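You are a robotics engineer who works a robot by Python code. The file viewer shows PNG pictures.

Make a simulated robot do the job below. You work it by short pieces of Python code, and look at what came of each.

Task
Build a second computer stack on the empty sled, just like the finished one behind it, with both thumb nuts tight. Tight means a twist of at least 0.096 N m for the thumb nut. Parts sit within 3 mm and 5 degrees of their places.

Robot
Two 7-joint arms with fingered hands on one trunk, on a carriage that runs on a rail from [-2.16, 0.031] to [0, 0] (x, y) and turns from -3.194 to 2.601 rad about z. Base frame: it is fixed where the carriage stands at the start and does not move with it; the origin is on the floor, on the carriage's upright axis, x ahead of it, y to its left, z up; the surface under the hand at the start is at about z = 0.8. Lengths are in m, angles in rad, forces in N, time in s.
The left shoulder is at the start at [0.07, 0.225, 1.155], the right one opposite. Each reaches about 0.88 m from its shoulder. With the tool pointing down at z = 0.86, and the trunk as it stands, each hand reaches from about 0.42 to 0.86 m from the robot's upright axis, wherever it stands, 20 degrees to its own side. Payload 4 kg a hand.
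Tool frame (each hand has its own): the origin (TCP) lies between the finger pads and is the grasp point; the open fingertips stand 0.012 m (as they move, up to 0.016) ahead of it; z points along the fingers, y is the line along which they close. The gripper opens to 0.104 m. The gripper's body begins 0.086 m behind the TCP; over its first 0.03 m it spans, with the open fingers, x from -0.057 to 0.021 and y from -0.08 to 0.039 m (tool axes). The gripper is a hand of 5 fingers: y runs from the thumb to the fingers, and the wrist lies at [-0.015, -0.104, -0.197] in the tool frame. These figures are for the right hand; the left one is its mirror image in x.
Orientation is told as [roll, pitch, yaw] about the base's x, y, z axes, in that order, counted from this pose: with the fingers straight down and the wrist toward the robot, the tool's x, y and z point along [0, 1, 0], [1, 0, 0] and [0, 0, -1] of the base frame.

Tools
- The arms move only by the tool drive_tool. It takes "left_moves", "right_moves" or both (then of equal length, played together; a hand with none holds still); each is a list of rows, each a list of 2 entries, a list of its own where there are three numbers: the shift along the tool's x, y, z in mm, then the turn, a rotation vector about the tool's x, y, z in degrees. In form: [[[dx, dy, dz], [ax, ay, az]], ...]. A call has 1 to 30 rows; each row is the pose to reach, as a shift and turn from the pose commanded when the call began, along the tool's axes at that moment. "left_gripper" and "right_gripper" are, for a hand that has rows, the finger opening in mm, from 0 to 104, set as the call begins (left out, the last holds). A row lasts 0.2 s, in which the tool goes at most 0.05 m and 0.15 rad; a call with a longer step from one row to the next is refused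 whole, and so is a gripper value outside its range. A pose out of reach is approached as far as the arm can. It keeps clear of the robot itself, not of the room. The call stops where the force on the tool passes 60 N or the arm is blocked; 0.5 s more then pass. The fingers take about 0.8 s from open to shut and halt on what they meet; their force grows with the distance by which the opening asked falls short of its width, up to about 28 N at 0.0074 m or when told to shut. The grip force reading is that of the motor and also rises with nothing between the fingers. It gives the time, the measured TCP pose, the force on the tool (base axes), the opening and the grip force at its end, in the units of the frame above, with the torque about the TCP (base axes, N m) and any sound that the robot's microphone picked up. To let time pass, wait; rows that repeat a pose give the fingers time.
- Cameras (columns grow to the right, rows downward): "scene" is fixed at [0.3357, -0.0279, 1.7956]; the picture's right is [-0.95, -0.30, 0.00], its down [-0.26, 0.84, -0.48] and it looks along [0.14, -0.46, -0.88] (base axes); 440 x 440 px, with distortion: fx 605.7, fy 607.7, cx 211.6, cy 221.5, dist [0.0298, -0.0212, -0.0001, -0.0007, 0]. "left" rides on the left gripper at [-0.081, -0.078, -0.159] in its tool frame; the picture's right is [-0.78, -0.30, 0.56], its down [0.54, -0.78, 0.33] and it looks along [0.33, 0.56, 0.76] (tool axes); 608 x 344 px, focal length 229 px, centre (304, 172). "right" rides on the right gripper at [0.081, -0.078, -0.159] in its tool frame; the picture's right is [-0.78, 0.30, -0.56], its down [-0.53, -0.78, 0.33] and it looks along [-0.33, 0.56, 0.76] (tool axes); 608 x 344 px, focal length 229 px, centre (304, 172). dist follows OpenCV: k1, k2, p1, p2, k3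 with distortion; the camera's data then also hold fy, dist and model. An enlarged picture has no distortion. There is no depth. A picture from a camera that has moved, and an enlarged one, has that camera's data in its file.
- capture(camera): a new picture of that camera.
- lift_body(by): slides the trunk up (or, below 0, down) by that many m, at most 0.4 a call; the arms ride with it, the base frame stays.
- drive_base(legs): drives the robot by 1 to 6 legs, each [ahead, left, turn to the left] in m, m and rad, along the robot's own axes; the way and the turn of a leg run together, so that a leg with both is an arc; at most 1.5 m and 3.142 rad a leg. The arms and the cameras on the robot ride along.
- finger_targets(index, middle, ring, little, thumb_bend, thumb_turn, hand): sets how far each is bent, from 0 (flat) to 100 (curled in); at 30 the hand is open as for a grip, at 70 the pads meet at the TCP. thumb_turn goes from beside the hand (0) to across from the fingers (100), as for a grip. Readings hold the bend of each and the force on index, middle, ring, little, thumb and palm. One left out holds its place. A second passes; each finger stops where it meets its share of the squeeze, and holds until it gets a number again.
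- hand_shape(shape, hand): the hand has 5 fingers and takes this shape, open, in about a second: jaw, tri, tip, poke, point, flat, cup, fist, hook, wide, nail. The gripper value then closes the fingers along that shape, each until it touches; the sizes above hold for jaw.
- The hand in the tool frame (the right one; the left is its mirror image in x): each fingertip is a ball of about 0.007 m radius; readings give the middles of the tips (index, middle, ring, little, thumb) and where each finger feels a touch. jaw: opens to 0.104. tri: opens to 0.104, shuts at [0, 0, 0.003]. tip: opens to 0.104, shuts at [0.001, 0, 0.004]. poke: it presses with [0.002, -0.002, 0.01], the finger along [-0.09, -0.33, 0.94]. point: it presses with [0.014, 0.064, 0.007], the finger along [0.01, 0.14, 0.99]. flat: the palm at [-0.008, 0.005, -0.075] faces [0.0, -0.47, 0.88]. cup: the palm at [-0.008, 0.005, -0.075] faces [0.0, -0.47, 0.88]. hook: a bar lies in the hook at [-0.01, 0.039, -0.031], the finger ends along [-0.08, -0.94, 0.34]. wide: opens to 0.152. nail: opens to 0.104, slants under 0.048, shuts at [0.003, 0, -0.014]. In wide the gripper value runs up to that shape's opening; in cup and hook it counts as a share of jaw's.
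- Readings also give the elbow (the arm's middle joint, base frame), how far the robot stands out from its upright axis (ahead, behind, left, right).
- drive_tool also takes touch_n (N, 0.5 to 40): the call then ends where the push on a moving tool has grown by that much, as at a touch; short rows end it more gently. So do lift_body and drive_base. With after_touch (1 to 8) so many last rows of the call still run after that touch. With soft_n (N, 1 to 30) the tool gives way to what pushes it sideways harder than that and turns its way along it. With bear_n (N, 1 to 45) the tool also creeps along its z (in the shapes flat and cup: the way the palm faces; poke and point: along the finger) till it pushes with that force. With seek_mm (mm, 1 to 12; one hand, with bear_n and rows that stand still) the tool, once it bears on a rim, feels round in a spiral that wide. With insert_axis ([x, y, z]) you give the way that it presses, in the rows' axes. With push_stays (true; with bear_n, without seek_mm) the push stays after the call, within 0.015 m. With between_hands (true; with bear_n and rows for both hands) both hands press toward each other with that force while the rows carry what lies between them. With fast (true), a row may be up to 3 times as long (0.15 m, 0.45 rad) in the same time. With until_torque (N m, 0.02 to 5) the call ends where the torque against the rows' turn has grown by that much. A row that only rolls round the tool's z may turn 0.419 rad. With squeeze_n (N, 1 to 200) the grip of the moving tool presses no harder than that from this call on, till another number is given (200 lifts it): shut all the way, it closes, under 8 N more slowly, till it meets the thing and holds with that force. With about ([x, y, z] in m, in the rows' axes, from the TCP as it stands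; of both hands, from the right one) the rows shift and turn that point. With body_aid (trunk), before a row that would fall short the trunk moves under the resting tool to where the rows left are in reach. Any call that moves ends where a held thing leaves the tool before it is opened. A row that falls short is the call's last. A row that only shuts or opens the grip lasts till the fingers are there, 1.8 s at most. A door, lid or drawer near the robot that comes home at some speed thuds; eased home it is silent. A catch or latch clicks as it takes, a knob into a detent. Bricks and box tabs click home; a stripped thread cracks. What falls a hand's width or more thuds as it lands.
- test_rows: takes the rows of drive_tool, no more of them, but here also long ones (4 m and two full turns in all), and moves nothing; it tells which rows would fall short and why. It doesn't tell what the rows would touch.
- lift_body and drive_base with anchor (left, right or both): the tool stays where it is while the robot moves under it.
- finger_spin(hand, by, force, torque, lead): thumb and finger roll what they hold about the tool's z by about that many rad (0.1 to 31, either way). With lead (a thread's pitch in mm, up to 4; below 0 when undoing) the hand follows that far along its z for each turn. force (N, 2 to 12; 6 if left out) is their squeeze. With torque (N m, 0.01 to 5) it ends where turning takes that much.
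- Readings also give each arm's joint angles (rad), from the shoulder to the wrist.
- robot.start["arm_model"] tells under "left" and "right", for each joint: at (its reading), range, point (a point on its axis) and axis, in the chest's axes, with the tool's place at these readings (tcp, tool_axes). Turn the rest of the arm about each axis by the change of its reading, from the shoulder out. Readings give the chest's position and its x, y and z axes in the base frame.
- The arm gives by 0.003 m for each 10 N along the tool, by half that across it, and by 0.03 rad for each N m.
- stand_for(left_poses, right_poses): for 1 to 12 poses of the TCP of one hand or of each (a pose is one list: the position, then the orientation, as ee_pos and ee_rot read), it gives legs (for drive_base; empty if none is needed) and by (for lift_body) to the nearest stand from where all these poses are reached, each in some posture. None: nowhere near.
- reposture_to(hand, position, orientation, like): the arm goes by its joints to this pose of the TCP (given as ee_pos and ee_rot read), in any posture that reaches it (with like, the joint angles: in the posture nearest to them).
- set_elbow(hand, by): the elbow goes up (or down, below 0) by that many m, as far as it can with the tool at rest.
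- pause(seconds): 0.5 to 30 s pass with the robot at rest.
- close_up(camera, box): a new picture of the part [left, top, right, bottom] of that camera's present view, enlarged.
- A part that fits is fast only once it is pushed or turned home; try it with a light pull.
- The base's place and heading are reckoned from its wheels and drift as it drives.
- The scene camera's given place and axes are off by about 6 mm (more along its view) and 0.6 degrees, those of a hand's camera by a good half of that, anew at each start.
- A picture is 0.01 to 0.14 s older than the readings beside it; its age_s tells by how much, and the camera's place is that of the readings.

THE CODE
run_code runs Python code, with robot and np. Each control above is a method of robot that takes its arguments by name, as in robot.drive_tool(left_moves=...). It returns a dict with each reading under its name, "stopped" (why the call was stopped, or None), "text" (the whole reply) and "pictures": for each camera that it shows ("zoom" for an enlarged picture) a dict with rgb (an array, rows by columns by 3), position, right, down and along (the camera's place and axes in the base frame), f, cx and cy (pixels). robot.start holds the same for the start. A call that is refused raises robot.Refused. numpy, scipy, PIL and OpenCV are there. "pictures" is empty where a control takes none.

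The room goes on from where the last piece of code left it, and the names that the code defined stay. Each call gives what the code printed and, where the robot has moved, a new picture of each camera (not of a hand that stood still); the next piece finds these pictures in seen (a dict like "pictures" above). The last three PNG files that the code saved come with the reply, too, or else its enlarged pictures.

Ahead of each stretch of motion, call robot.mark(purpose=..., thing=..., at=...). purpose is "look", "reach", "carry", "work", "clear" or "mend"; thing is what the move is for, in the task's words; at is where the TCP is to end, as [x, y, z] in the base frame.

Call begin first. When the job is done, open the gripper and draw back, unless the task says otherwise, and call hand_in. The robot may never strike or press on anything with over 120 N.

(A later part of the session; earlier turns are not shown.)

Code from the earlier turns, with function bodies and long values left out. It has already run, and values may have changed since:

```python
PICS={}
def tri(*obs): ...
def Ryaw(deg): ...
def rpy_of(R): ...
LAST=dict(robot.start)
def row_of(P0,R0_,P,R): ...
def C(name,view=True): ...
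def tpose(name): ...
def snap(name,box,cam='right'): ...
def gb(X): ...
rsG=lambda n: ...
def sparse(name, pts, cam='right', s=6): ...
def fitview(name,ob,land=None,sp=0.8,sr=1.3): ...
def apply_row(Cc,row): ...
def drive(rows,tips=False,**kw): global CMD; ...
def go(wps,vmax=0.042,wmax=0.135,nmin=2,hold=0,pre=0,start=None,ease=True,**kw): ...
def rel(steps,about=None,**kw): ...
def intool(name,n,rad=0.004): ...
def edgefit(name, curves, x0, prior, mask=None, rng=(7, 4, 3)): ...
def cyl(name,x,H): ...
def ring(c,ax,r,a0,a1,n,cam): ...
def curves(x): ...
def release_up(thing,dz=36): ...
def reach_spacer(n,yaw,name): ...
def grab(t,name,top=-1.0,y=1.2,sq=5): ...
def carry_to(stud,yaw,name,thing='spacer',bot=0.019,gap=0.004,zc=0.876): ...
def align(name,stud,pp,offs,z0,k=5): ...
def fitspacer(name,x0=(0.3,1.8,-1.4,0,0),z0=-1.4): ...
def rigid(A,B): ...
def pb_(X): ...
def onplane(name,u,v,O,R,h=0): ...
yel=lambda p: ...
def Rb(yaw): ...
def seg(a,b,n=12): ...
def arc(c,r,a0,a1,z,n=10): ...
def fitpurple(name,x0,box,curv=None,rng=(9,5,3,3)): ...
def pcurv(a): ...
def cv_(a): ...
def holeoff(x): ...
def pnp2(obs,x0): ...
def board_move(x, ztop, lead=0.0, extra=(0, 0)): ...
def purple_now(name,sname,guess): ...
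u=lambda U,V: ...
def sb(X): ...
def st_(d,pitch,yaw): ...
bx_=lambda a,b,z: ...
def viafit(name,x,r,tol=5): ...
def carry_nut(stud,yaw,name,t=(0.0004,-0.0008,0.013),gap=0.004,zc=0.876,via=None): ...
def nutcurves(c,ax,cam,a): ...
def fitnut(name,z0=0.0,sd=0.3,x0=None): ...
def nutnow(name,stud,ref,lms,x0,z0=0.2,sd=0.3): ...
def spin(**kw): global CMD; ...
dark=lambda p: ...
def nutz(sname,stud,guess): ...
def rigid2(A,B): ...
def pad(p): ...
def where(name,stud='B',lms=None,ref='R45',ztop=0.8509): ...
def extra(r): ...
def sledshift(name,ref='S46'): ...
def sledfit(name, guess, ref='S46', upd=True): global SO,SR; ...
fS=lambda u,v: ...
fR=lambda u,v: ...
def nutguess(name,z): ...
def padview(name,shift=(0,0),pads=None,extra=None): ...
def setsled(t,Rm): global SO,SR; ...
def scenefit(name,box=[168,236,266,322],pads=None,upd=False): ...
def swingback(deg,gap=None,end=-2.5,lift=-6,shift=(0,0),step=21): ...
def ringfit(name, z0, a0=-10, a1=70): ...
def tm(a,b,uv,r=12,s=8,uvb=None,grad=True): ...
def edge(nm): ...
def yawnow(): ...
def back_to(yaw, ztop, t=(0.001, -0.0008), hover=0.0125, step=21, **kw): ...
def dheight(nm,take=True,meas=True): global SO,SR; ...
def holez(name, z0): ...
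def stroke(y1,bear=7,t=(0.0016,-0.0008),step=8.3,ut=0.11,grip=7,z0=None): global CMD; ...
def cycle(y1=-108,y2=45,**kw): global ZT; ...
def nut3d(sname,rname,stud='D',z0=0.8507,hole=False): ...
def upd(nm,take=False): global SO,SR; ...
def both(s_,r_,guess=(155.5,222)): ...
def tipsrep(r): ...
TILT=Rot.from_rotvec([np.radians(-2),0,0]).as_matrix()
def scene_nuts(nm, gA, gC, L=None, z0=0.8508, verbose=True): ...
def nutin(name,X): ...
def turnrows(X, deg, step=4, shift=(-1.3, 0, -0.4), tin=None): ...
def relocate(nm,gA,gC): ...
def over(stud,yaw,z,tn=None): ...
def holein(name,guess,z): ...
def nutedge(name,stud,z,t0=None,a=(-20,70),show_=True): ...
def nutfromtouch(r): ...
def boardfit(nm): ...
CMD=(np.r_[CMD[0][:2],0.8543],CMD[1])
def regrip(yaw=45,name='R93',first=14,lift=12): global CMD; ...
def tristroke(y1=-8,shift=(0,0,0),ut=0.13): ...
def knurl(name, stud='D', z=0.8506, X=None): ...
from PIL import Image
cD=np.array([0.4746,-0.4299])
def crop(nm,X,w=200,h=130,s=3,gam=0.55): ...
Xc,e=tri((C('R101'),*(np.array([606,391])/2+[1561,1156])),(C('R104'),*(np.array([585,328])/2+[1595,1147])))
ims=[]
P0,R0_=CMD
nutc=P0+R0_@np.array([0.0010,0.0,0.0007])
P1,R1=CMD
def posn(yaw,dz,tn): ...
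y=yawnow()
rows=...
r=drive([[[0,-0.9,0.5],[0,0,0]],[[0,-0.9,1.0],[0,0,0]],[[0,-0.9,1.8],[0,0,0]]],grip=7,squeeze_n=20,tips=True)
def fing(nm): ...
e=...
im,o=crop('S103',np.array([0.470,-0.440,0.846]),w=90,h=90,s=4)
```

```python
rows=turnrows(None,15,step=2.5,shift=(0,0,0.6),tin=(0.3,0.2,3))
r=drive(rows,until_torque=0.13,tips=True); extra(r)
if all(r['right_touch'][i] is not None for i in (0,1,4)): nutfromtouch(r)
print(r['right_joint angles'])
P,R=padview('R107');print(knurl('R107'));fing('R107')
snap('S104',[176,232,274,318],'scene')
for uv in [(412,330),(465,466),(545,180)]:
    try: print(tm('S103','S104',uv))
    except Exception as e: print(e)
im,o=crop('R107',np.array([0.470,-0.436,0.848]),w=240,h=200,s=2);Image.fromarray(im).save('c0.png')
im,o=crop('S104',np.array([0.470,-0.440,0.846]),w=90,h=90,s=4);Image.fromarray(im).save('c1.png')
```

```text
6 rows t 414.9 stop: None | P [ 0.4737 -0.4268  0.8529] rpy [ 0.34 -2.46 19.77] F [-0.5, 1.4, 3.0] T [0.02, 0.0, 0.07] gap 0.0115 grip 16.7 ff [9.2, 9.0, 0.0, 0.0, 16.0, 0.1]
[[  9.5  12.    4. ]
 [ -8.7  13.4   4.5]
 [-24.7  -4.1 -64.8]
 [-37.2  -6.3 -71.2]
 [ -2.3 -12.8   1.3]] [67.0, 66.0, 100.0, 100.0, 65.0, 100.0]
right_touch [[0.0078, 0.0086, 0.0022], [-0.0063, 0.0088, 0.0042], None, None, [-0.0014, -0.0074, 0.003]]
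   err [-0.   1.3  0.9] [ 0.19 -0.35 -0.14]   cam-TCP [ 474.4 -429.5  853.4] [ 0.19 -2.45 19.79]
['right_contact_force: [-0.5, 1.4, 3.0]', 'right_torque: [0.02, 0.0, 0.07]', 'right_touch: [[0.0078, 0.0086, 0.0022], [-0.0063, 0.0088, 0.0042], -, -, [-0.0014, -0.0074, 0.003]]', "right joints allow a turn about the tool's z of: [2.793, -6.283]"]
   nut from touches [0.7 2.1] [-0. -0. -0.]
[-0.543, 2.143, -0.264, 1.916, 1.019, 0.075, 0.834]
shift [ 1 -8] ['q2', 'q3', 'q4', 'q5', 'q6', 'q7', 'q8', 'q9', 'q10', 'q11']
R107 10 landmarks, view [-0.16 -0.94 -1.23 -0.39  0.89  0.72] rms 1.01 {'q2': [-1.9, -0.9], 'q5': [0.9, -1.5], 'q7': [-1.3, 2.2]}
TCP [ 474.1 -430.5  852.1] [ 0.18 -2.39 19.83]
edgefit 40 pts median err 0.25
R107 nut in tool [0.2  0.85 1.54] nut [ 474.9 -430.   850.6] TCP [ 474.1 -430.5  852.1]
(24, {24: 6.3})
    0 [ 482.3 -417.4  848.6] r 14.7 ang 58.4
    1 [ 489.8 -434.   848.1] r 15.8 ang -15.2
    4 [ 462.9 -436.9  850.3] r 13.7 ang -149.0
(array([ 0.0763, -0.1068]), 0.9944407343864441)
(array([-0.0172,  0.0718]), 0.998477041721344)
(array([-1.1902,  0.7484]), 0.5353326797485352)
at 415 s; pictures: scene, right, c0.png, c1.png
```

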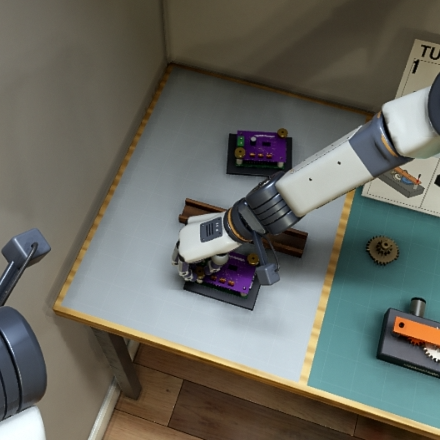

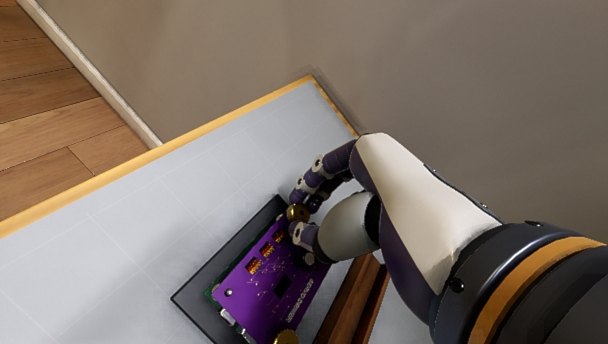

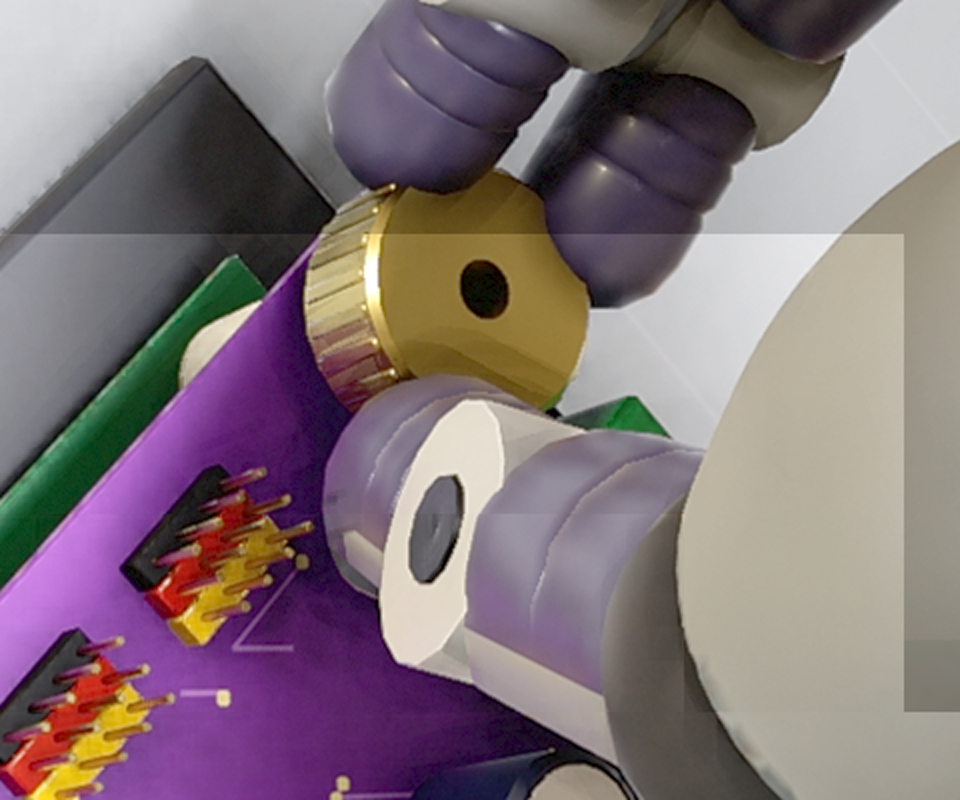

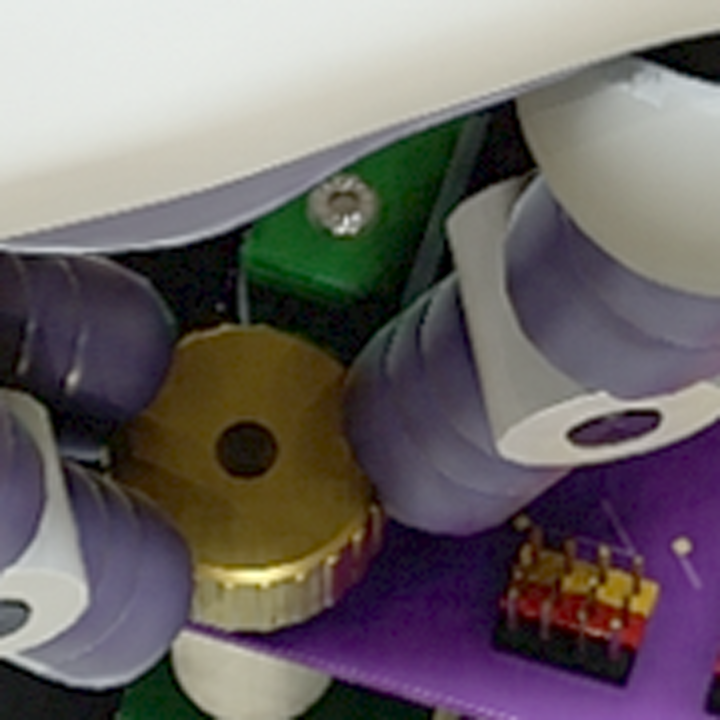

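```python
rows=turnrows(None,11,step=2.2,shift=(0,0,0),tin=(0.3,0.5,3))
r=drive(rows,until_torque=0.10,tips=True); extra(r)
if all(r['right_touch'][i] is not None for i in (0,1,4)): nutfromtouch(r)
print(r['right_joint angles'])
P,R=padview('R108');print(knurl('R108'));fing('R108')
snap('S105',[176,232,274,318],'scene')
for uv in [(412,330),(465,466),(545,180)]:
    try: print(tm('S104','S105',uv))
    except Exception as e: print(e)
im,o=crop('R108',np.array([0.470,-0.436,0.848]),w=240,h=200,s=2);Image.fromarray(im).save('c0.png')
im,o=crop('S105',np.array([0.470,-0.440,0.846]),w=90,h=90,s=4);Image.fromarray(im).save('c1.png')
c=robot.capture(camera='right');print(list(c))
```

```text
5 rows t 416.2 stop: None | P [ 0.4736 -0.4273  0.8532] rpy [ 0.17 -2.12  9.  ] F [-0.5, 0.9, 2.0] T [0.02, 0.01, 0.16] gap 0.011 grip 14.7 ff [12.6, 5.9, 0.0, 0.1, 20.6, 0.0]
[[  9.5  12.    4. ]
 [ -9.   11.9   2.5]
 [-24.7  -4.1 -64.8]
 [-37.2  -6.3 -71.2]
 [ -3.2 -13.2   3.4]] [66.0, 67.0, 100.0, 100.0, 66.0, 100.0]
right_touch [[0.0072, 0.0088, 0.0048], [-0.0063, 0.0077, 0.0044], None, None, [-0.0013, -0.0104, 0.0034]]
   err [-0.7 -0.6  0.9] [-0.04 -0.11  0.15]   cam-TCP [ 473.2 -431.5  853.5] [ 0.08 -2.24  9.05]
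['right_contact_force: [-0.5, 0.9, 2.0]', 'right_torque: [0.02, 0.01, 0.16]', 'right_touch: [[0.0072, 0.0088, 0.0048], [-0.0063, 0.0077, 0.0044], -, -, [-0.0013, -0.0104, 0.0034]]', "right joints allow a turn about the tool's z of: [2.793, -6.283]"]
   nut from touches [0.8 0.3] [1.  0.5 1.2]
[-0.405, 1.916, -0.197, 1.988, 0.991, -0.274, 0.85]
shift [3 7] ['q1', 'q2', 'q3', 'q4', 'q5', 'q6', 'q7', 'q8', 'q9', 'q10', 'q11']
R108 11 landmarks, view [ 0.76  0.37 -0.73  0.37  0.1   0.49] rms 1.33 {'q1': [3.9, -1.8], 'q2': [-2.3, -0.2], 'q5': [0.8, -1.6], 'q7': [-0.8, 2.1]}
TCP [ 474.  -431.   852.8] [ 0.1  -2.23  9.08]
edgefit 40 pts median err 0.18
R108 nut in tool [0.8  1.14 2.23] nut [ 475.1 -430.   850.6] TCP [ 474.  -431.   852.8]
(24, {24: 3.3})
    0 [ 484.5 -419.7  849.3] r 14.2 ang 45.8
    1 [ 487.3 -438.   850.7] r 15.0 ang -32.7
    4 [ 461.6 -436.3  848.9] r 14.5 ang -153.9
(array([0.2776, 0.2017]), 0.8983047604560852)
(array([-0.0455, -0.001 ]), 0.9990423917770386)
(None, 0.466045081615448)
['stopped', 'text', 'taken', 'pictures']
at 416 s; pictures: scene, right, c0.png, c1.png
```

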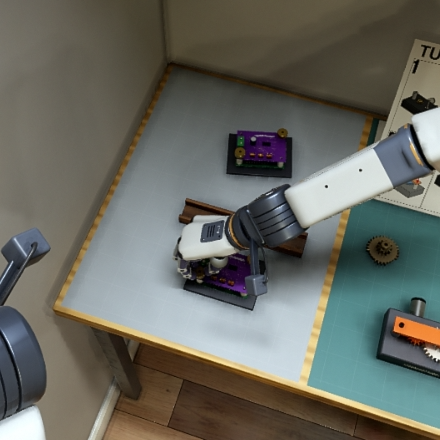

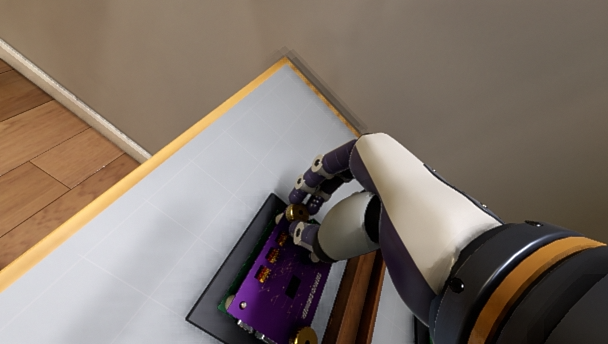

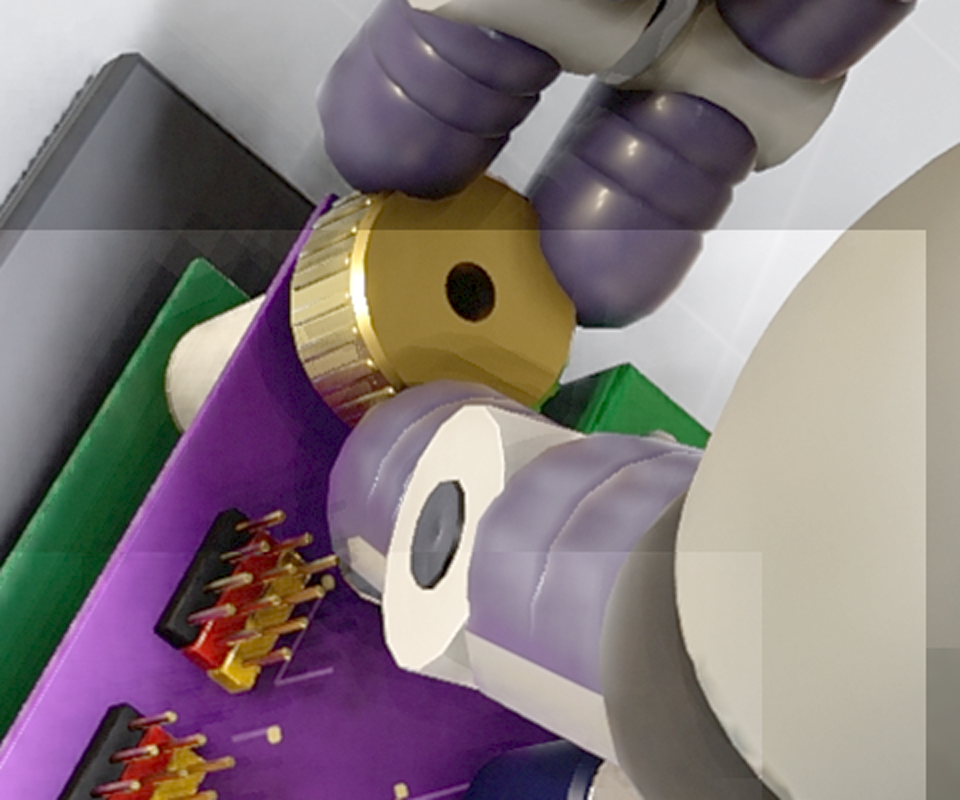

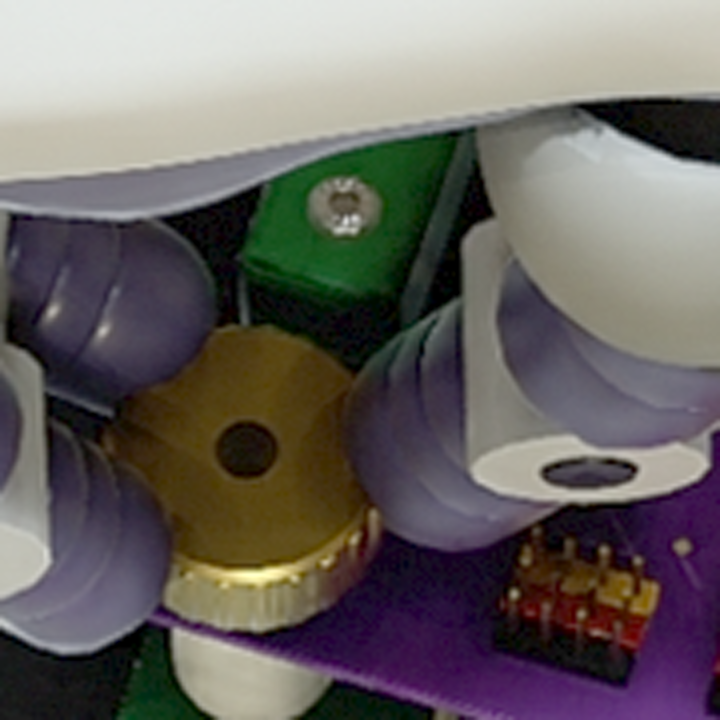

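```python
robot.mark(purpose='reach',thing='near thumb nut',at=[0.4755,-0.4312,0.8530])
P0,R0_=CMD; nutc=P0+R0_@np.array([0.0008,0.0011,0.002])
r=rel([((0,0,0),(0,0,3)),((0,0,0),(0,0,6)),((0,0,0),(0,0,8))],about=nutc,tips=True)
assert not r['stopped']
P1,R1=CMD;y=yawnow()
rows=[row_of(P1,R1,*posn(y+8,2.2,(1.2,0.4))),row_of(P1,R1,*posn(y+16,2.0,(1.5,0.8))),row_of(P1,R1,*posn(y+21,1.0,(1.7,1.0))),row_of(P1,R1,*posn(40,0.3,(1.7,1.0)))]
r=drive(rows,grip=17.5,tips=True);extra(r)
P,R=padview('R109');print(knurl('R109'));fing('R109')
snap('S106',[176,232,274,318],'scene')
for uv in [(412,330),(465,466),(545,180)]:
    try: print(tm('S102','S106',uv))
    except Exception as e: print(e)
im,o=crop('R109',np.array([0.470,-0.436,0.848]),w=240,h=200,s=2);Image.fromarray(im).save('c0.png')
im,o=crop('S106',np.array([0.470,-0.440,0.846]),w=90,h=90,s=4);Image.fromarray(im).save('c1.png')
```

```text
3 rows t 417.3 stop: None | P [ 0.4752 -0.4301  0.8525] rpy [ 0.29 -1.78 16.9 ] F [-1.2, -2.2, 2.7] T [-0.01, 0.0, 0.07] gap 0.0108 grip 15.0 ff [10.9, 6.0, 0.0, 0.0, 28.4, 0.0]
[[ 10.2  12.9   4.2]
 [ -9.4  10.6   2.8]
 [-24.7  -4.1 -64.8]
 [-37.2  -6.3 -71.2]
 [ -0.3 -13.1   2.8]] [65.0, 68.0, 100.0, 100.0, 66.0, 100.0]
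right_touch [[0.0073, 0.0091, 0.0044], [-0.0051, 0.008, 0.0047], None, None, [0.0023, -0.0114, 0.004]]
   err [ 1.5 -1.   0.7] [ 0.01  0.35 -0.01]   cam-TCP [ 475.7 -431.2  853.8] [ 0.24 -1.83 16.92]
4 rows t 418.6 stop: None | P [ 0.4754 -0.4304  0.8527] rpy [ 0.17 -2.01 39.76] F [-0.3, 0.7, 0.1] T [0.03, 0.01, -0.02] gap 0.0172 grip 0.1 ff [0.7, 0.0, 0.0, 0.0, 0.4, 0.1]
[[  9.8  15.9   4. ]
 [ -9.3  14.1   3.3]
 [-24.7  -4.1 -64.8]
 [-37.2  -6.3 -71.2]
 [  1.3 -17.5   3.1]] [62.0, 65.0, 100.0, 100.0, 63.0, 100.0]
right_touch [[0.0067, 0.0105, 0.0032], None, None, None, [-0.0049, -0.0121, 0.0033]]
   err [-0.4 -0.2 -0.9] [ 0.14  0.01 -0.14]   cam-TCP [ 474.6 -431.   851.9] [ 0.11 -2.08 39.86]
['right_contact_force: [-0.3, 0.7, 0.1]', 'right_torque: [0.03, 0.01, -0.02]', 'right_touch: [[0.0067, 0.0105, 0.0032], -, -, -, [-0.0049, -0.0121, 0.0033]]', "right joints allow a turn about the tool's z of: [3.491, -6.283]"]
shift [ -3 -13] ['q1', 'q2', 'q3', 'q4', 'q5', 'q6', 'q7', 'q8', 'q9', 'q10', 'q11']
R109 11 landmarks, view [-0.04 -2.38 -0.79 -0.97  0.82 10.41] rms 1.03 {'q2': [-1.4, -2.0], 'q5': [1.6, -0.8], 'q7': [-1.5, 1.5], 'q11': [2.1, -0.4]}
TCP [ 474.5 -432.2  851. ] [ 0.1  -2.01 40.46]
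edgefit 40 pts median err 0.26
R109 nut in tool [2.83 1.41 0.46] nut [ 473.7 -429.2  850.6] TCP [ 474.5 -432.2  851. ]
(22, {24: 5.7})
    0 [ 480.3 -414.4  847.6] r 16.5 ang 69.7
    1 [ 491.3 -430.1  848.2] r 16.7 ang -0.7
    4 [ 460.4 -442.5  847.3] r 19.0 ang -138.3
(array([-1.4458, -0.2178]), 0.7749958038330078)
(array([-0.0411,  0.1042]), 0.9982420802116394)
(array([ 0.7065, -0.3829]), 0.9612566828727722)
at 419 s; pictures: scene, right, c0.png, c1.png
```

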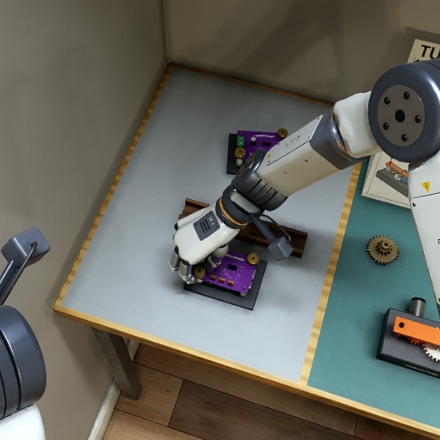

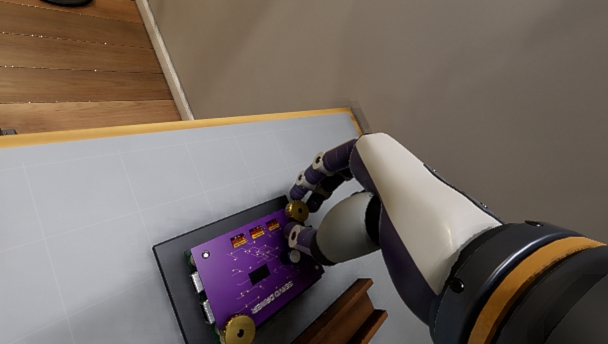

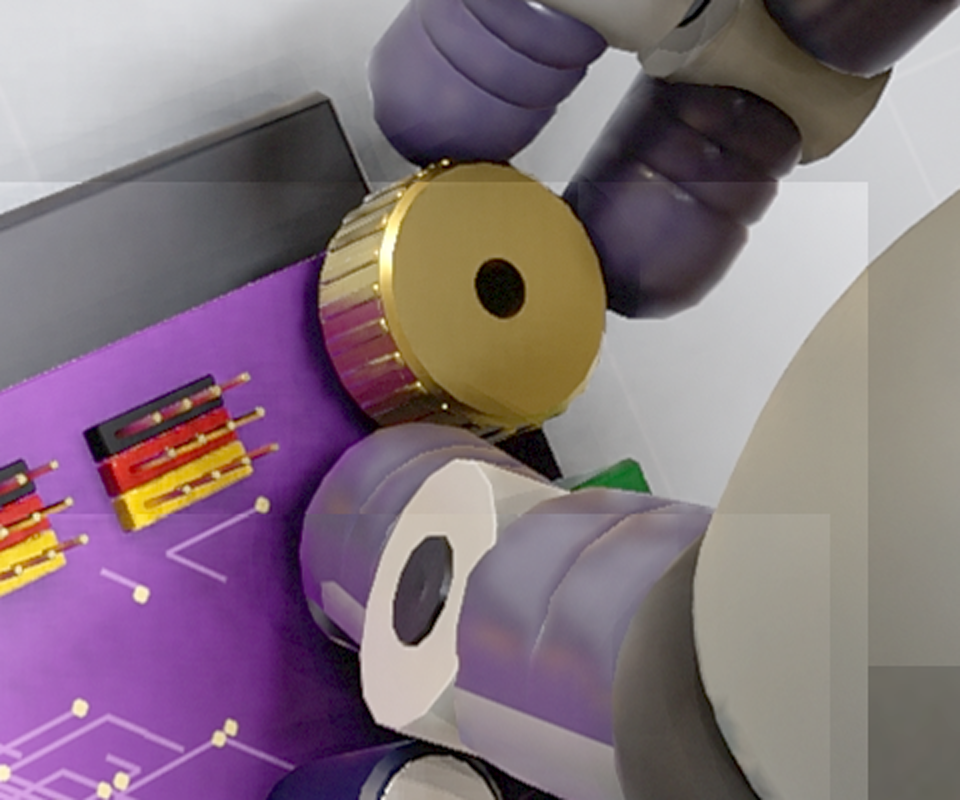

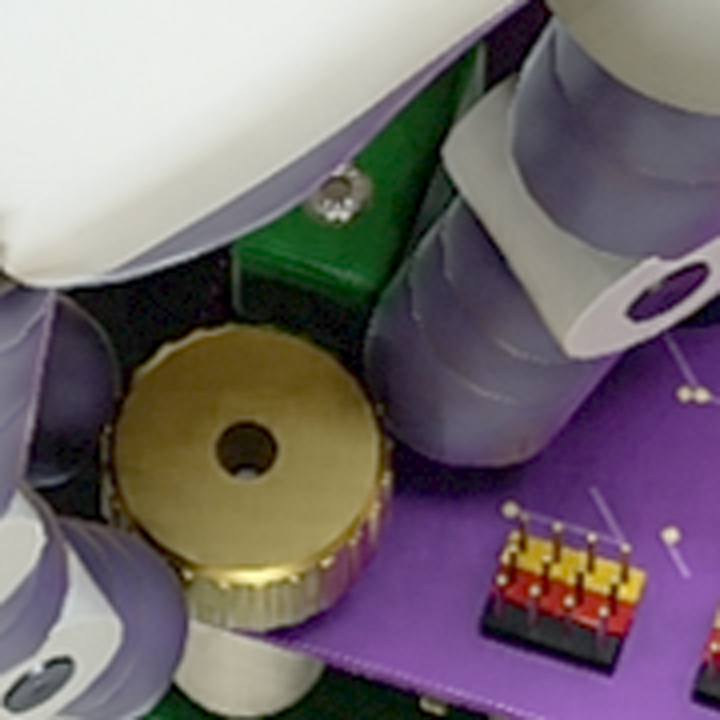

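```python
robot.mark(purpose='work',thing='near thumb nut',at=[0.4752,-0.4312,0.8528])
r=drive([[[0.6,0.7,-1.2],[0,0,0]],[[0.6,0.7,-1.2],[0,0,0]],[[0.6,0.7,-0.8],[0,0,0]]],grip=6.5,squeeze_n=20,tips=True);extra(r)
if all(r['right_touch'][i] is not None for i in (0,1,4)): nutfromtouch(r)
snap('S107',[176,232,274,318],'scene')
for uv in [(412,330),(465,466),(545,180)]:
    try: print(tm('S106','S107',uv))
    except Exception as e: print(e)
try: boardfit('S107')
except Exception as e: print('boardfit',repr(e))
P,R=padview('R110');print(knurl('R110'));fing('R110')
im,o=crop('R110',np.array([0.470,-0.436,0.848]),w=240,h=200,s=2);Image.fromarray(im).save('c0.png')
im,o=crop('S107',np.array([0.470,-0.440,0.846]),w=90,h=90,s=4);Image.fromarray(im).save('c1.png')
```

```text
3 rows t 419.6 stop: None | P [ 0.4759 -0.4314  0.8511] rpy [ 0.17 -1.95 39.65] F [-1.6, -2.2, 0.5] T [-0.03, 0.02, 0.0] gap 0.0126 grip 15.3 ff [6.5, 5.2, 0.1, 0.1, 13.1, 0.0]
[[  9.2  13.4   4.2]
 [ -8.8  10.5   2.9]
 [-24.3  -6.9 -60.8]
 [-36.1  -8.2 -66.2]
 [  0.2 -14.3   3.3]] [65.0, 68.0, 99.0, 100.0, 65.0, 100.0]
right_touch [[0.007, 0.0097, 0.0037], [-0.0044, 0.0062, 0.0038], None, None, [-0.0001, -0.0091, 0.0032]]
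   err [ 1.3 -1.6 -2.3] [-0.01  0.05 -0.4 ]   cam-TCP [ 476.9 -431.3  851.5] [ 0.05 -1.98 39.57]
['right_contact_force: [-1.6, -2.2, 0.5]', 'right_torque: [-0.03, 0.02, 0.0]', 'right_touch: [[0.007, 0.0097, 0.0037], [-0.0044, 0.0062, 0.0038], -, -, [-0.0001, -0.0091, 0.0032]]', "right joints allow a turn about the tool's z of: [3.491, -6.283]"]
   nut from touches [3.3 0.3] [0.3 0.  0.3]
(array([ 0.3194, -0.788 ]), 0.8680050373077393)
(array([ 0.0178, -0.0063]), 0.9996685981750488)
(array([-0.0718,  0.0309]), 0.9984882473945618)
rot -0.82 res [[-0.15, -0.02], [0.15, 0.12], [-0.07, 0.0], [-0.08, -0.05], [0.04, -0.04], [0.11, -0.01]]
rot -0.82 res [[-0.15, -0.02], [0.15, 0.12], [-0.07, 0.0], [-0.08, -0.05], [0.04, -0.04], [0.11, -0.01]]
board centre - sled centre [1.41 0.45 0.  ]
shift [ 8 -6] ['q1', 'q2', 'q3', 'q4', 'q5', 'q6', 'q7', 'q8', 'q9', 'q10', 'q11']
R110 11 landmarks, view [-0.92 -0.19 -0.4  -0.32  1.06  0.89] rms 0.90 {'q2': [-1.0, -1.8], 'q7': [-1.7, 1.5], 'q11': [1.6, -0.2]}
TCP [ 475.9 -431.4  851. ] [ 0.07 -1.92 39.62]
edgefit 40 pts median err 0.22
R110 nut in tool [2.26 0.61 0.42] nut [ 474.9 -429.3  850.6] TCP [ 475.9 -431.4  851. ]
(22, {24: 5.5})
    0 [ 480.4 -415.7  847.3] r 15.3 ang 67.7
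    1 [ 489.6 -431.4  848.4] r 15.1 ang -5.9
    4 [ 464.8 -440.3  847.2] r 14.3 ang -133.3
at 420 s; pictures: scene, right, c0.png, c1.png
```

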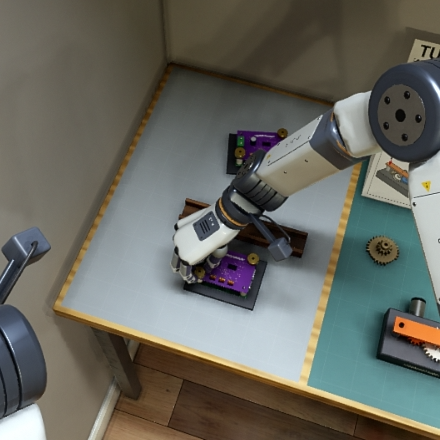

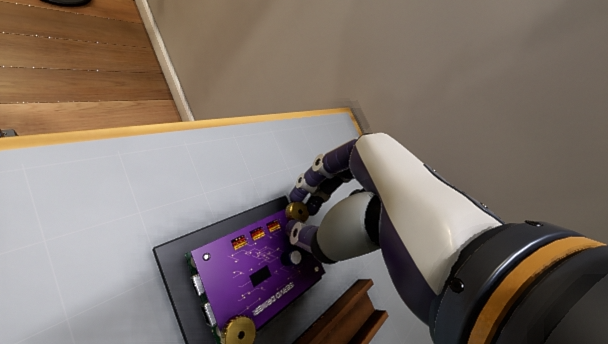

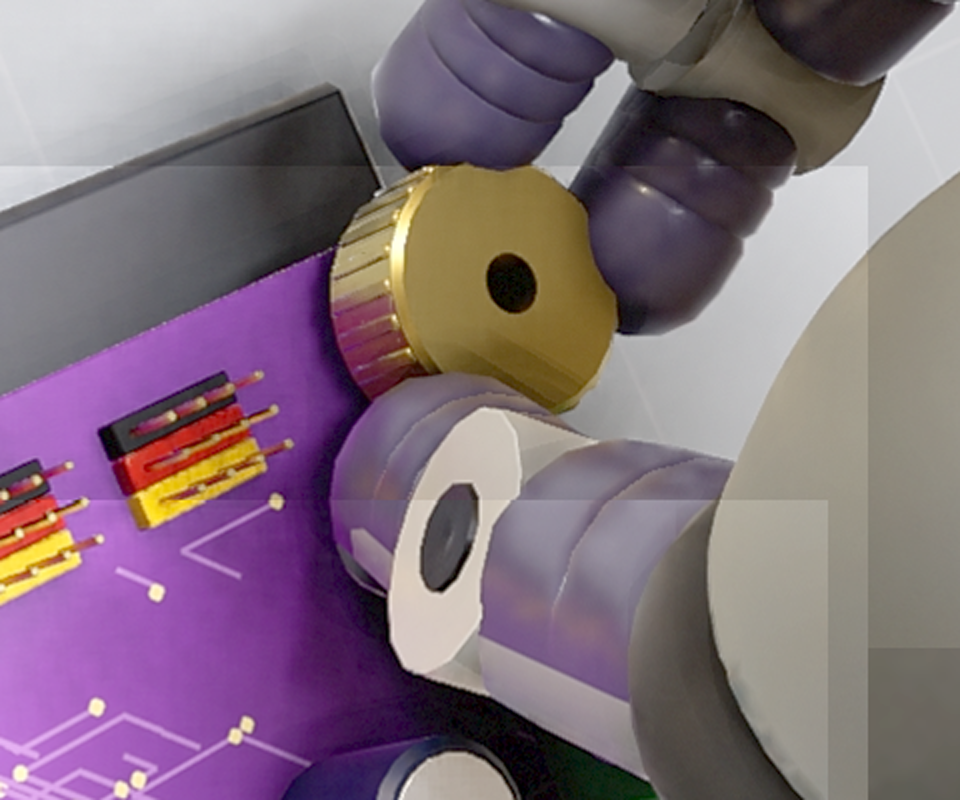

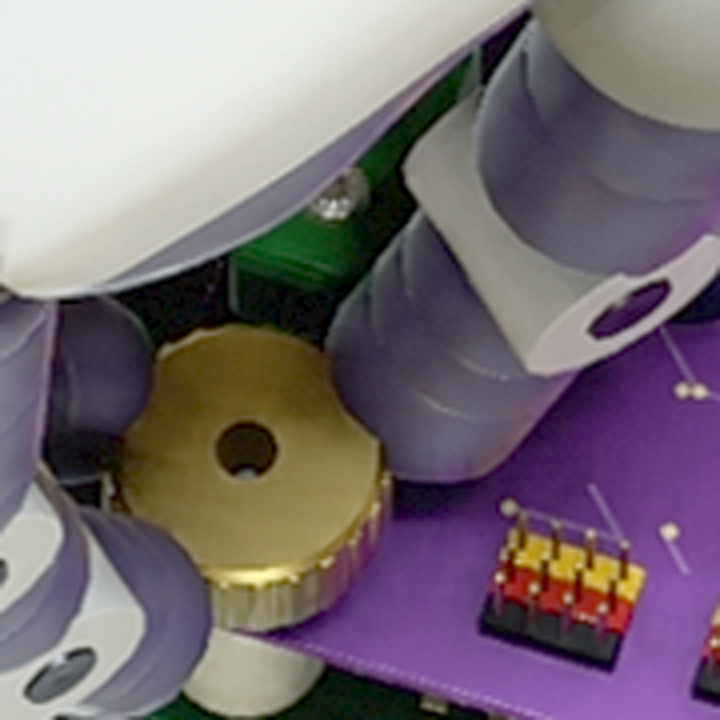

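```python
rows=turnrows(None,22,step=2.75,shift=(0,0,0),tin=(2.2,0.4,3))
r=drive(rows,until_torque=0.15,tips=True); extra(r)
if all(r['right_touch'][i] is not None for i in (0,1,4)): nutfromtouch(r)
print(r['right_joint angles'])
snap('S108',[176,232,274,318],'scene')
for uv in [(412,330),(465,466),(545,180)]:
    try: print(tm('S107','S108',uv))
    except Exception as e: print(e)
P,R=padview('R111');print(knurl('R111'));fing('R111')
im,o=crop('R111',np.array([0.470,-0.436,0.848]),w=240,h=200,s=2);Image.fromarray(im).save('c0.png')
im,o=crop('S108',np.array([0.470,-0.440,0.846]),w=90,h=90,s=4);Image.fromarray(im).save('c1.png')
```

```text
8 rows t 422.0 stop: None | P [ 0.4748 -0.4295  0.8508] rpy [-0.06 -2.01 17.99] F [-0.2, -0.5, -0.5] T [-0.01, 0.01, 0.14] gap 0.0108 grip 16.2 ff [12.0, 6.3, 0.1, 0.0, 15.9, 0.0]
[[  9.9  13.2   3.5]
 [ -9.8  10.8   2.6]
 [-26.1  -5.1 -66. ]
 [-36.8  -6.  -71. ]
 [ -1.  -12.7   1.5]] [65.0, 68.0, 100.0, 100.0, 65.0, 100.0]
right_touch [[0.0072, 0.0095, 0.0038], [-0.0061, 0.0076, 0.003], None, None, [-0.0017, -0.0082, 0.0028]]
   err [-0.1 -0.5 -1.8] [-0.09 -0.09  0.2 ]   cam-TCP [ 474.6 -431.5  851.6] [-0.09 -2.07 18.1 ]
['right_contact_force: [-0.2, -0.5, -0.5]', 'right_torque: [-0.01, 0.01, 0.14]', 'right_touch: [[0.0072, 0.0095, 0.0038], [-0.0061, 0.0076, 0.003], -, -, [-0.0017, -0.0082, 0.0028]]', "right joints allow a turn about the tool's z of: [2.618, -6.283]"]
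   nut from touches [1.4 1.3] [0.3 0.1 0.3]
[-0.524, 2.119, -0.253, 1.93, 1.054, 0.017, 0.803]
(array([1.0054, 0.136 ]), 0.7926661968231201)
(array([ 0.0291, -0.0048]), 0.9992464184761047)
(array([ 1.4419, -0.6373]), 0.5762496590614319)
shift [0 2] ['q2', 'q3', 'q4', 'q5', 'q6', 'q7', 'q8', 'q9', 'q10', 'q11']
R111 10 landmarks, view [ 0.94  0.49 -0.46  0.18 -0.07 -8.73] rms 1.13 {'q4': [0.5, -1.7], 'q5': [0.3, -2.6], 'q7': [-1.2, 1.9], 'q8': [-0.2, 2.1]}
TCP [ 475.1 -432.   851.2] [-0.08 -2.07 17.6 ]
edgefit 40 pts median err 0.24
R111 nut in tool [1.82 1.28 0.63] nut [ 475.7 -429.8  850.6] TCP [ 475.1 -432.   851.2]
(23, {24: 4.1})
    0 [ 484.8 -418.5  848.1] r 15.3 ang 48.3
    1 [ 488.4 -438.   849. ] r 16.0 ang -30.5
    4 [ 463.3 -436.7  849.2] r 13.2 ang -148.8
at 422 s; pictures: scene, right, c0.png, c1.png
```

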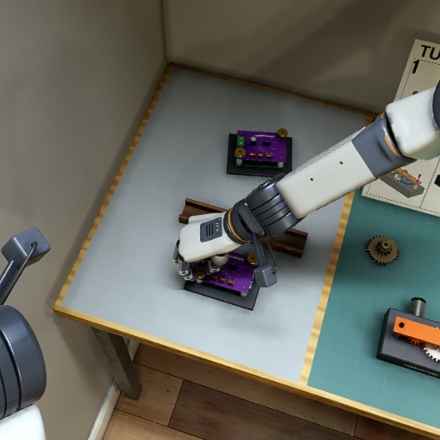

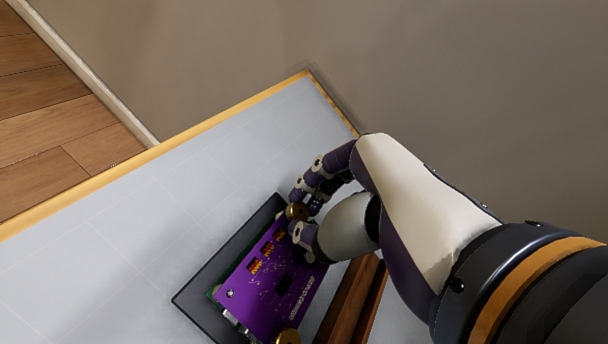

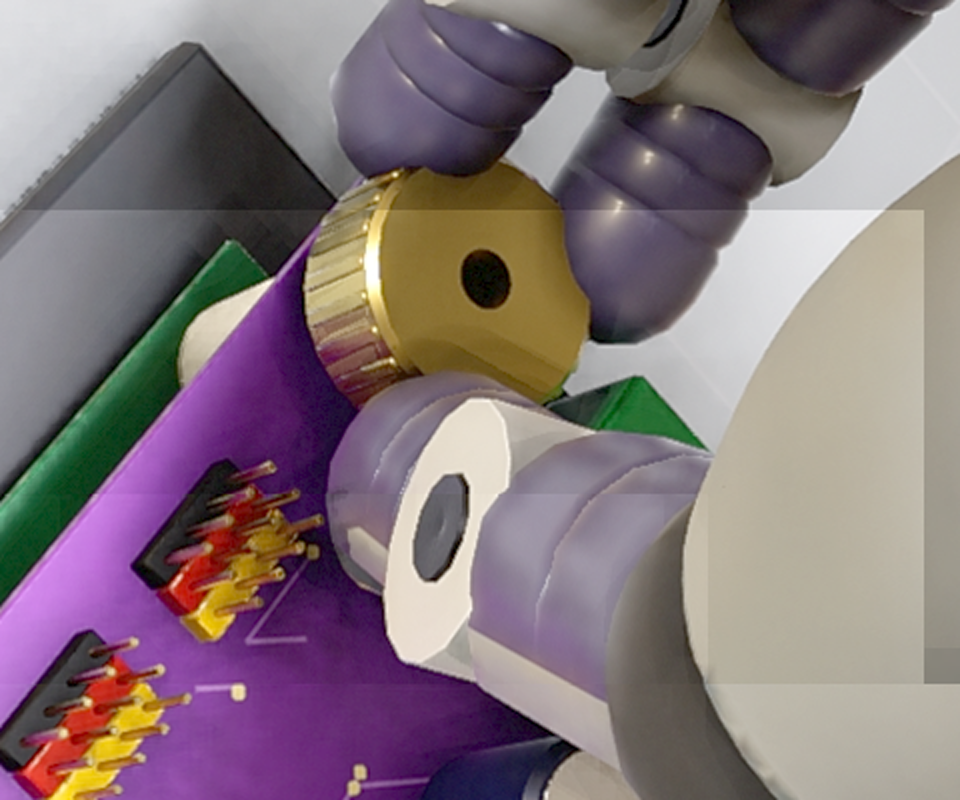

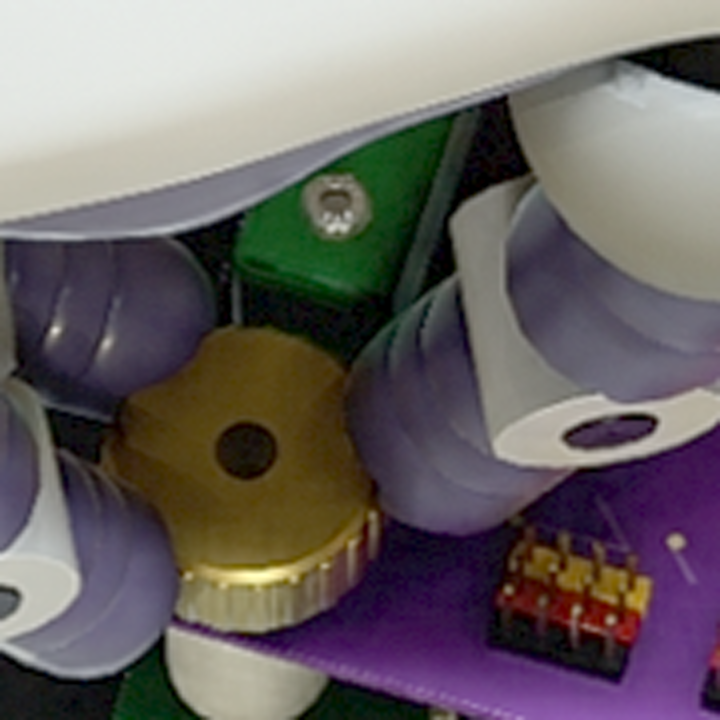

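```python
rows=turnrows(None,3.5,step=1.75,shift=(0,0,0.2),tin=(1.6,0.2,3))
r=drive(rows+[rows[-1]],tips=True); extra(r)
if all(r['right_touch'][i] is not None for i in (0,1,4)): nutfromtouch(r)
snap('S109',[176,232,274,318],'scene')
for uv in [(412,330),(465,466),(545,180)]:
    try: print(tm('S108','S109',uv))
    except Exception as e: print(e)
P,R=padview('R112');print(knurl('R112'));fing('R112')
im,o=crop('R112',np.array([0.470,-0.436,0.848]),w=240,h=200,s=2);Image.fromarray(im).save('c0.png')
im,o=crop('S109',np.array([0.470,-0.440,0.846]),w=90,h=90,s=4);Image.fromarray(im).save('c1.png')
```

```text
3 rows t 422.8 stop: None | P [ 0.475  -0.4295  0.8507] rpy [-0.11 -1.95 14.55] F [-1.9, -0.2, -0.2] T [0.01, 0.01, 0.15] gap 0.0108 grip 17.1 ff [12.2, 5.5, 0.0, 0.0, 16.2, 0.0]
[[  9.9  13.2   3.5]
 [-10.5   9.6   3.6]
 [-26.1  -5.1 -66. ]
 [-36.8  -6.  -71. ]
 [ -1.  -12.7   1.5]] [65.0, 68.0, 100.0, 100.0, 65.0, 100.0]
right_touch [[0.0078, 0.0092, 0.0039], [-0.0059, 0.0065, 0.0037], None, None, [0.0004, -0.0077, 0.0022]]
   err [-1.1 -0.5 -1.2] [-0.19  0.04  0.23]   cam-TCP [ 472.8 -431.7  851.9] [-0.17 -1.94 14.67]
['right_contact_force: [-1.9, -0.2, -0.2]', 'right_torque: [0.01, 0.01, 0.15]', 'right_touch: [[0.0078, 0.0092, 0.0039], [-0.0059, 0.0065, 0.0037], -, -, [0.0004, -0.0077, 0.0022]]', "right joints allow a turn about the tool's z of: [2.967, -6.283]"]
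   nut from touches [2.3 1.5] [-0.3 -0.1 -0.3]
(array([0.1076, 0.0153]), 0.9854941964149475)
(array([-0.0349, -0.0365]), 0.9996063113212585)
(array([-1.3606,  0.3494]), 0.49952152371406555)
shift [-5 15] ['q2', 'q3', 'q7', 'q8', 'q9', 'q10', 'q11']
R112 7 landmarks, view [ 1.76  0.51  0.25  0.63 -0.67 -1.23] rms 0.93 {'q3': [1.3, -2.2]}
TCP [ 474.6 -431.2  852.1] [-0.14 -1.98 14.6 ]
edgefit 40 pts median err 0.26
R112 nut in tool [1.39 1.58 1.6 ] nut [ 475.9 -429.5  850.6] TCP [ 474.6 -431.2  852.1]
(23, {24: 2.9})
    0 [ 485.  -418.3  849.1] r 15.6 ang 48.1
    1 [ 486.7 -438.9  848.9] r 15.1 ang -36.8
    4 [ 462.7 -435.4  850.2] r 13.1 ang -155.3
at 423 s; pictures: scene, right, c0.png, c1.png
```

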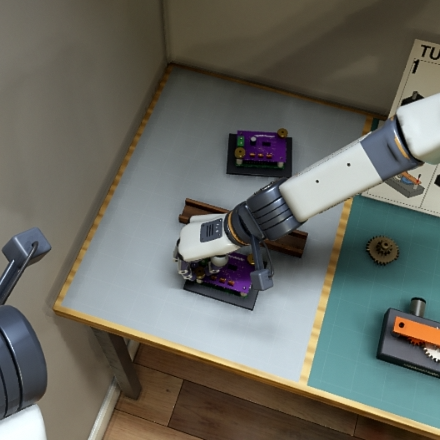

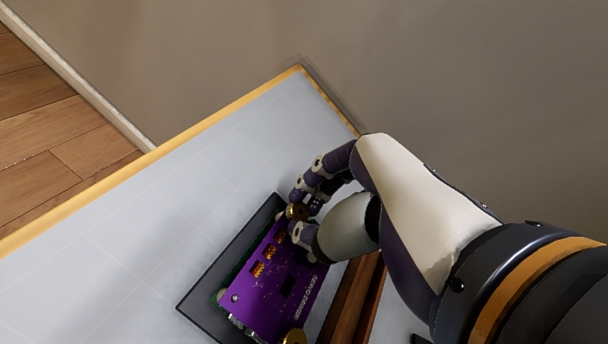

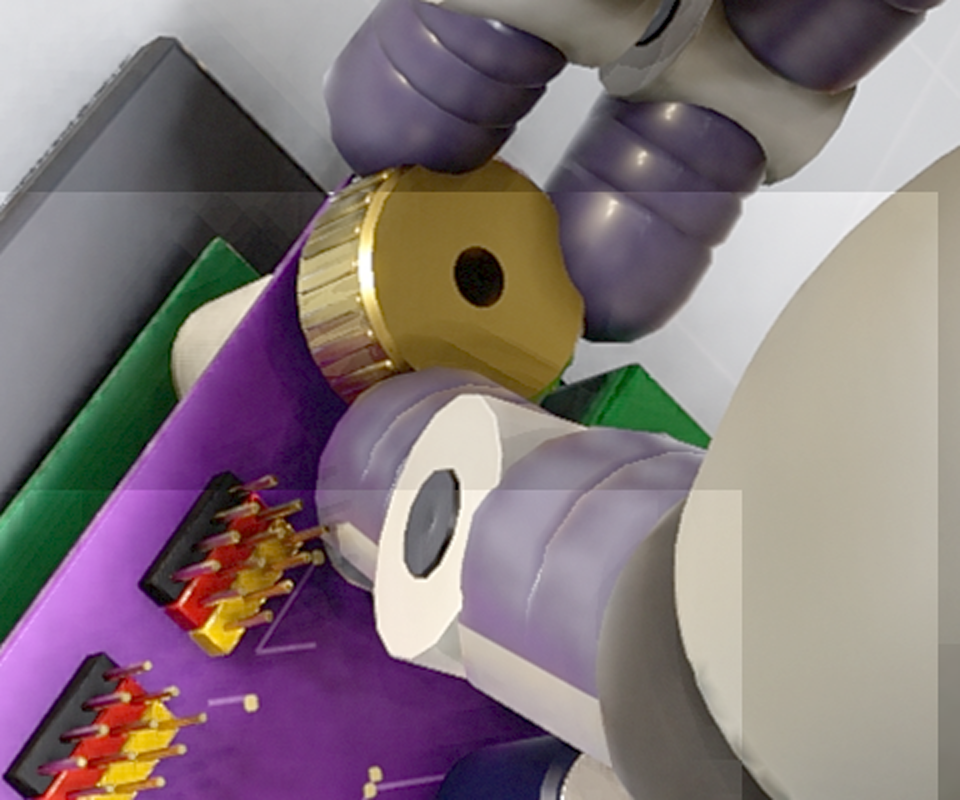

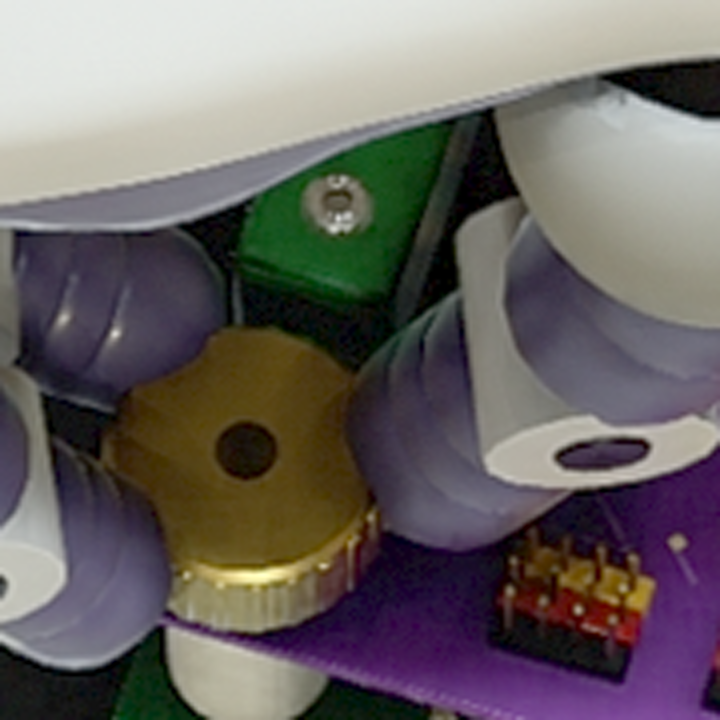

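```python
s=robot.start
print({k:s[k] for k in s if k.endswith('ee_pos') or k.endswith('ee_rot') or 'elbow' in k})
print({k:LAST[k] for k in LAST if k.endswith('ee_pos') or k.endswith('ee_rot') or 'elbow' in k})
Image.fromarray(s['pictures']['scene']['rgb']).resize((880,880)).save('c0.png')
```

```text
{'left_ee_pos': [0.6164, -0.0984, 1.2066], 'left_ee_rot': [0.0, -0.001, 0.002], 'left_elbow': [0.3937, 0.123, 1.1893], 'right_ee_pos': [0.392, -0.4364, 1.1193], 'right_ee_rot': [0.001, 0.0, 0.0], 'right_elbow': [0.1002, -0.5573, 1.0777]}
{'left_ee_pos': [0.6166, -0.0991, 1.2067], 'left_ee_rot': [0.0, 0.0, 0.002], 'left_elbow': [0.3931, 0.121, 1.1843], 'right_ee_pos': [0.475, -0.4295, 0.8507], 'right_ee_rot': [-0.002, -0.034, 0.254], 'right_elbow': [0.1544, -0.531, 1.278]}
at 423 s; pictures: c0.png
```

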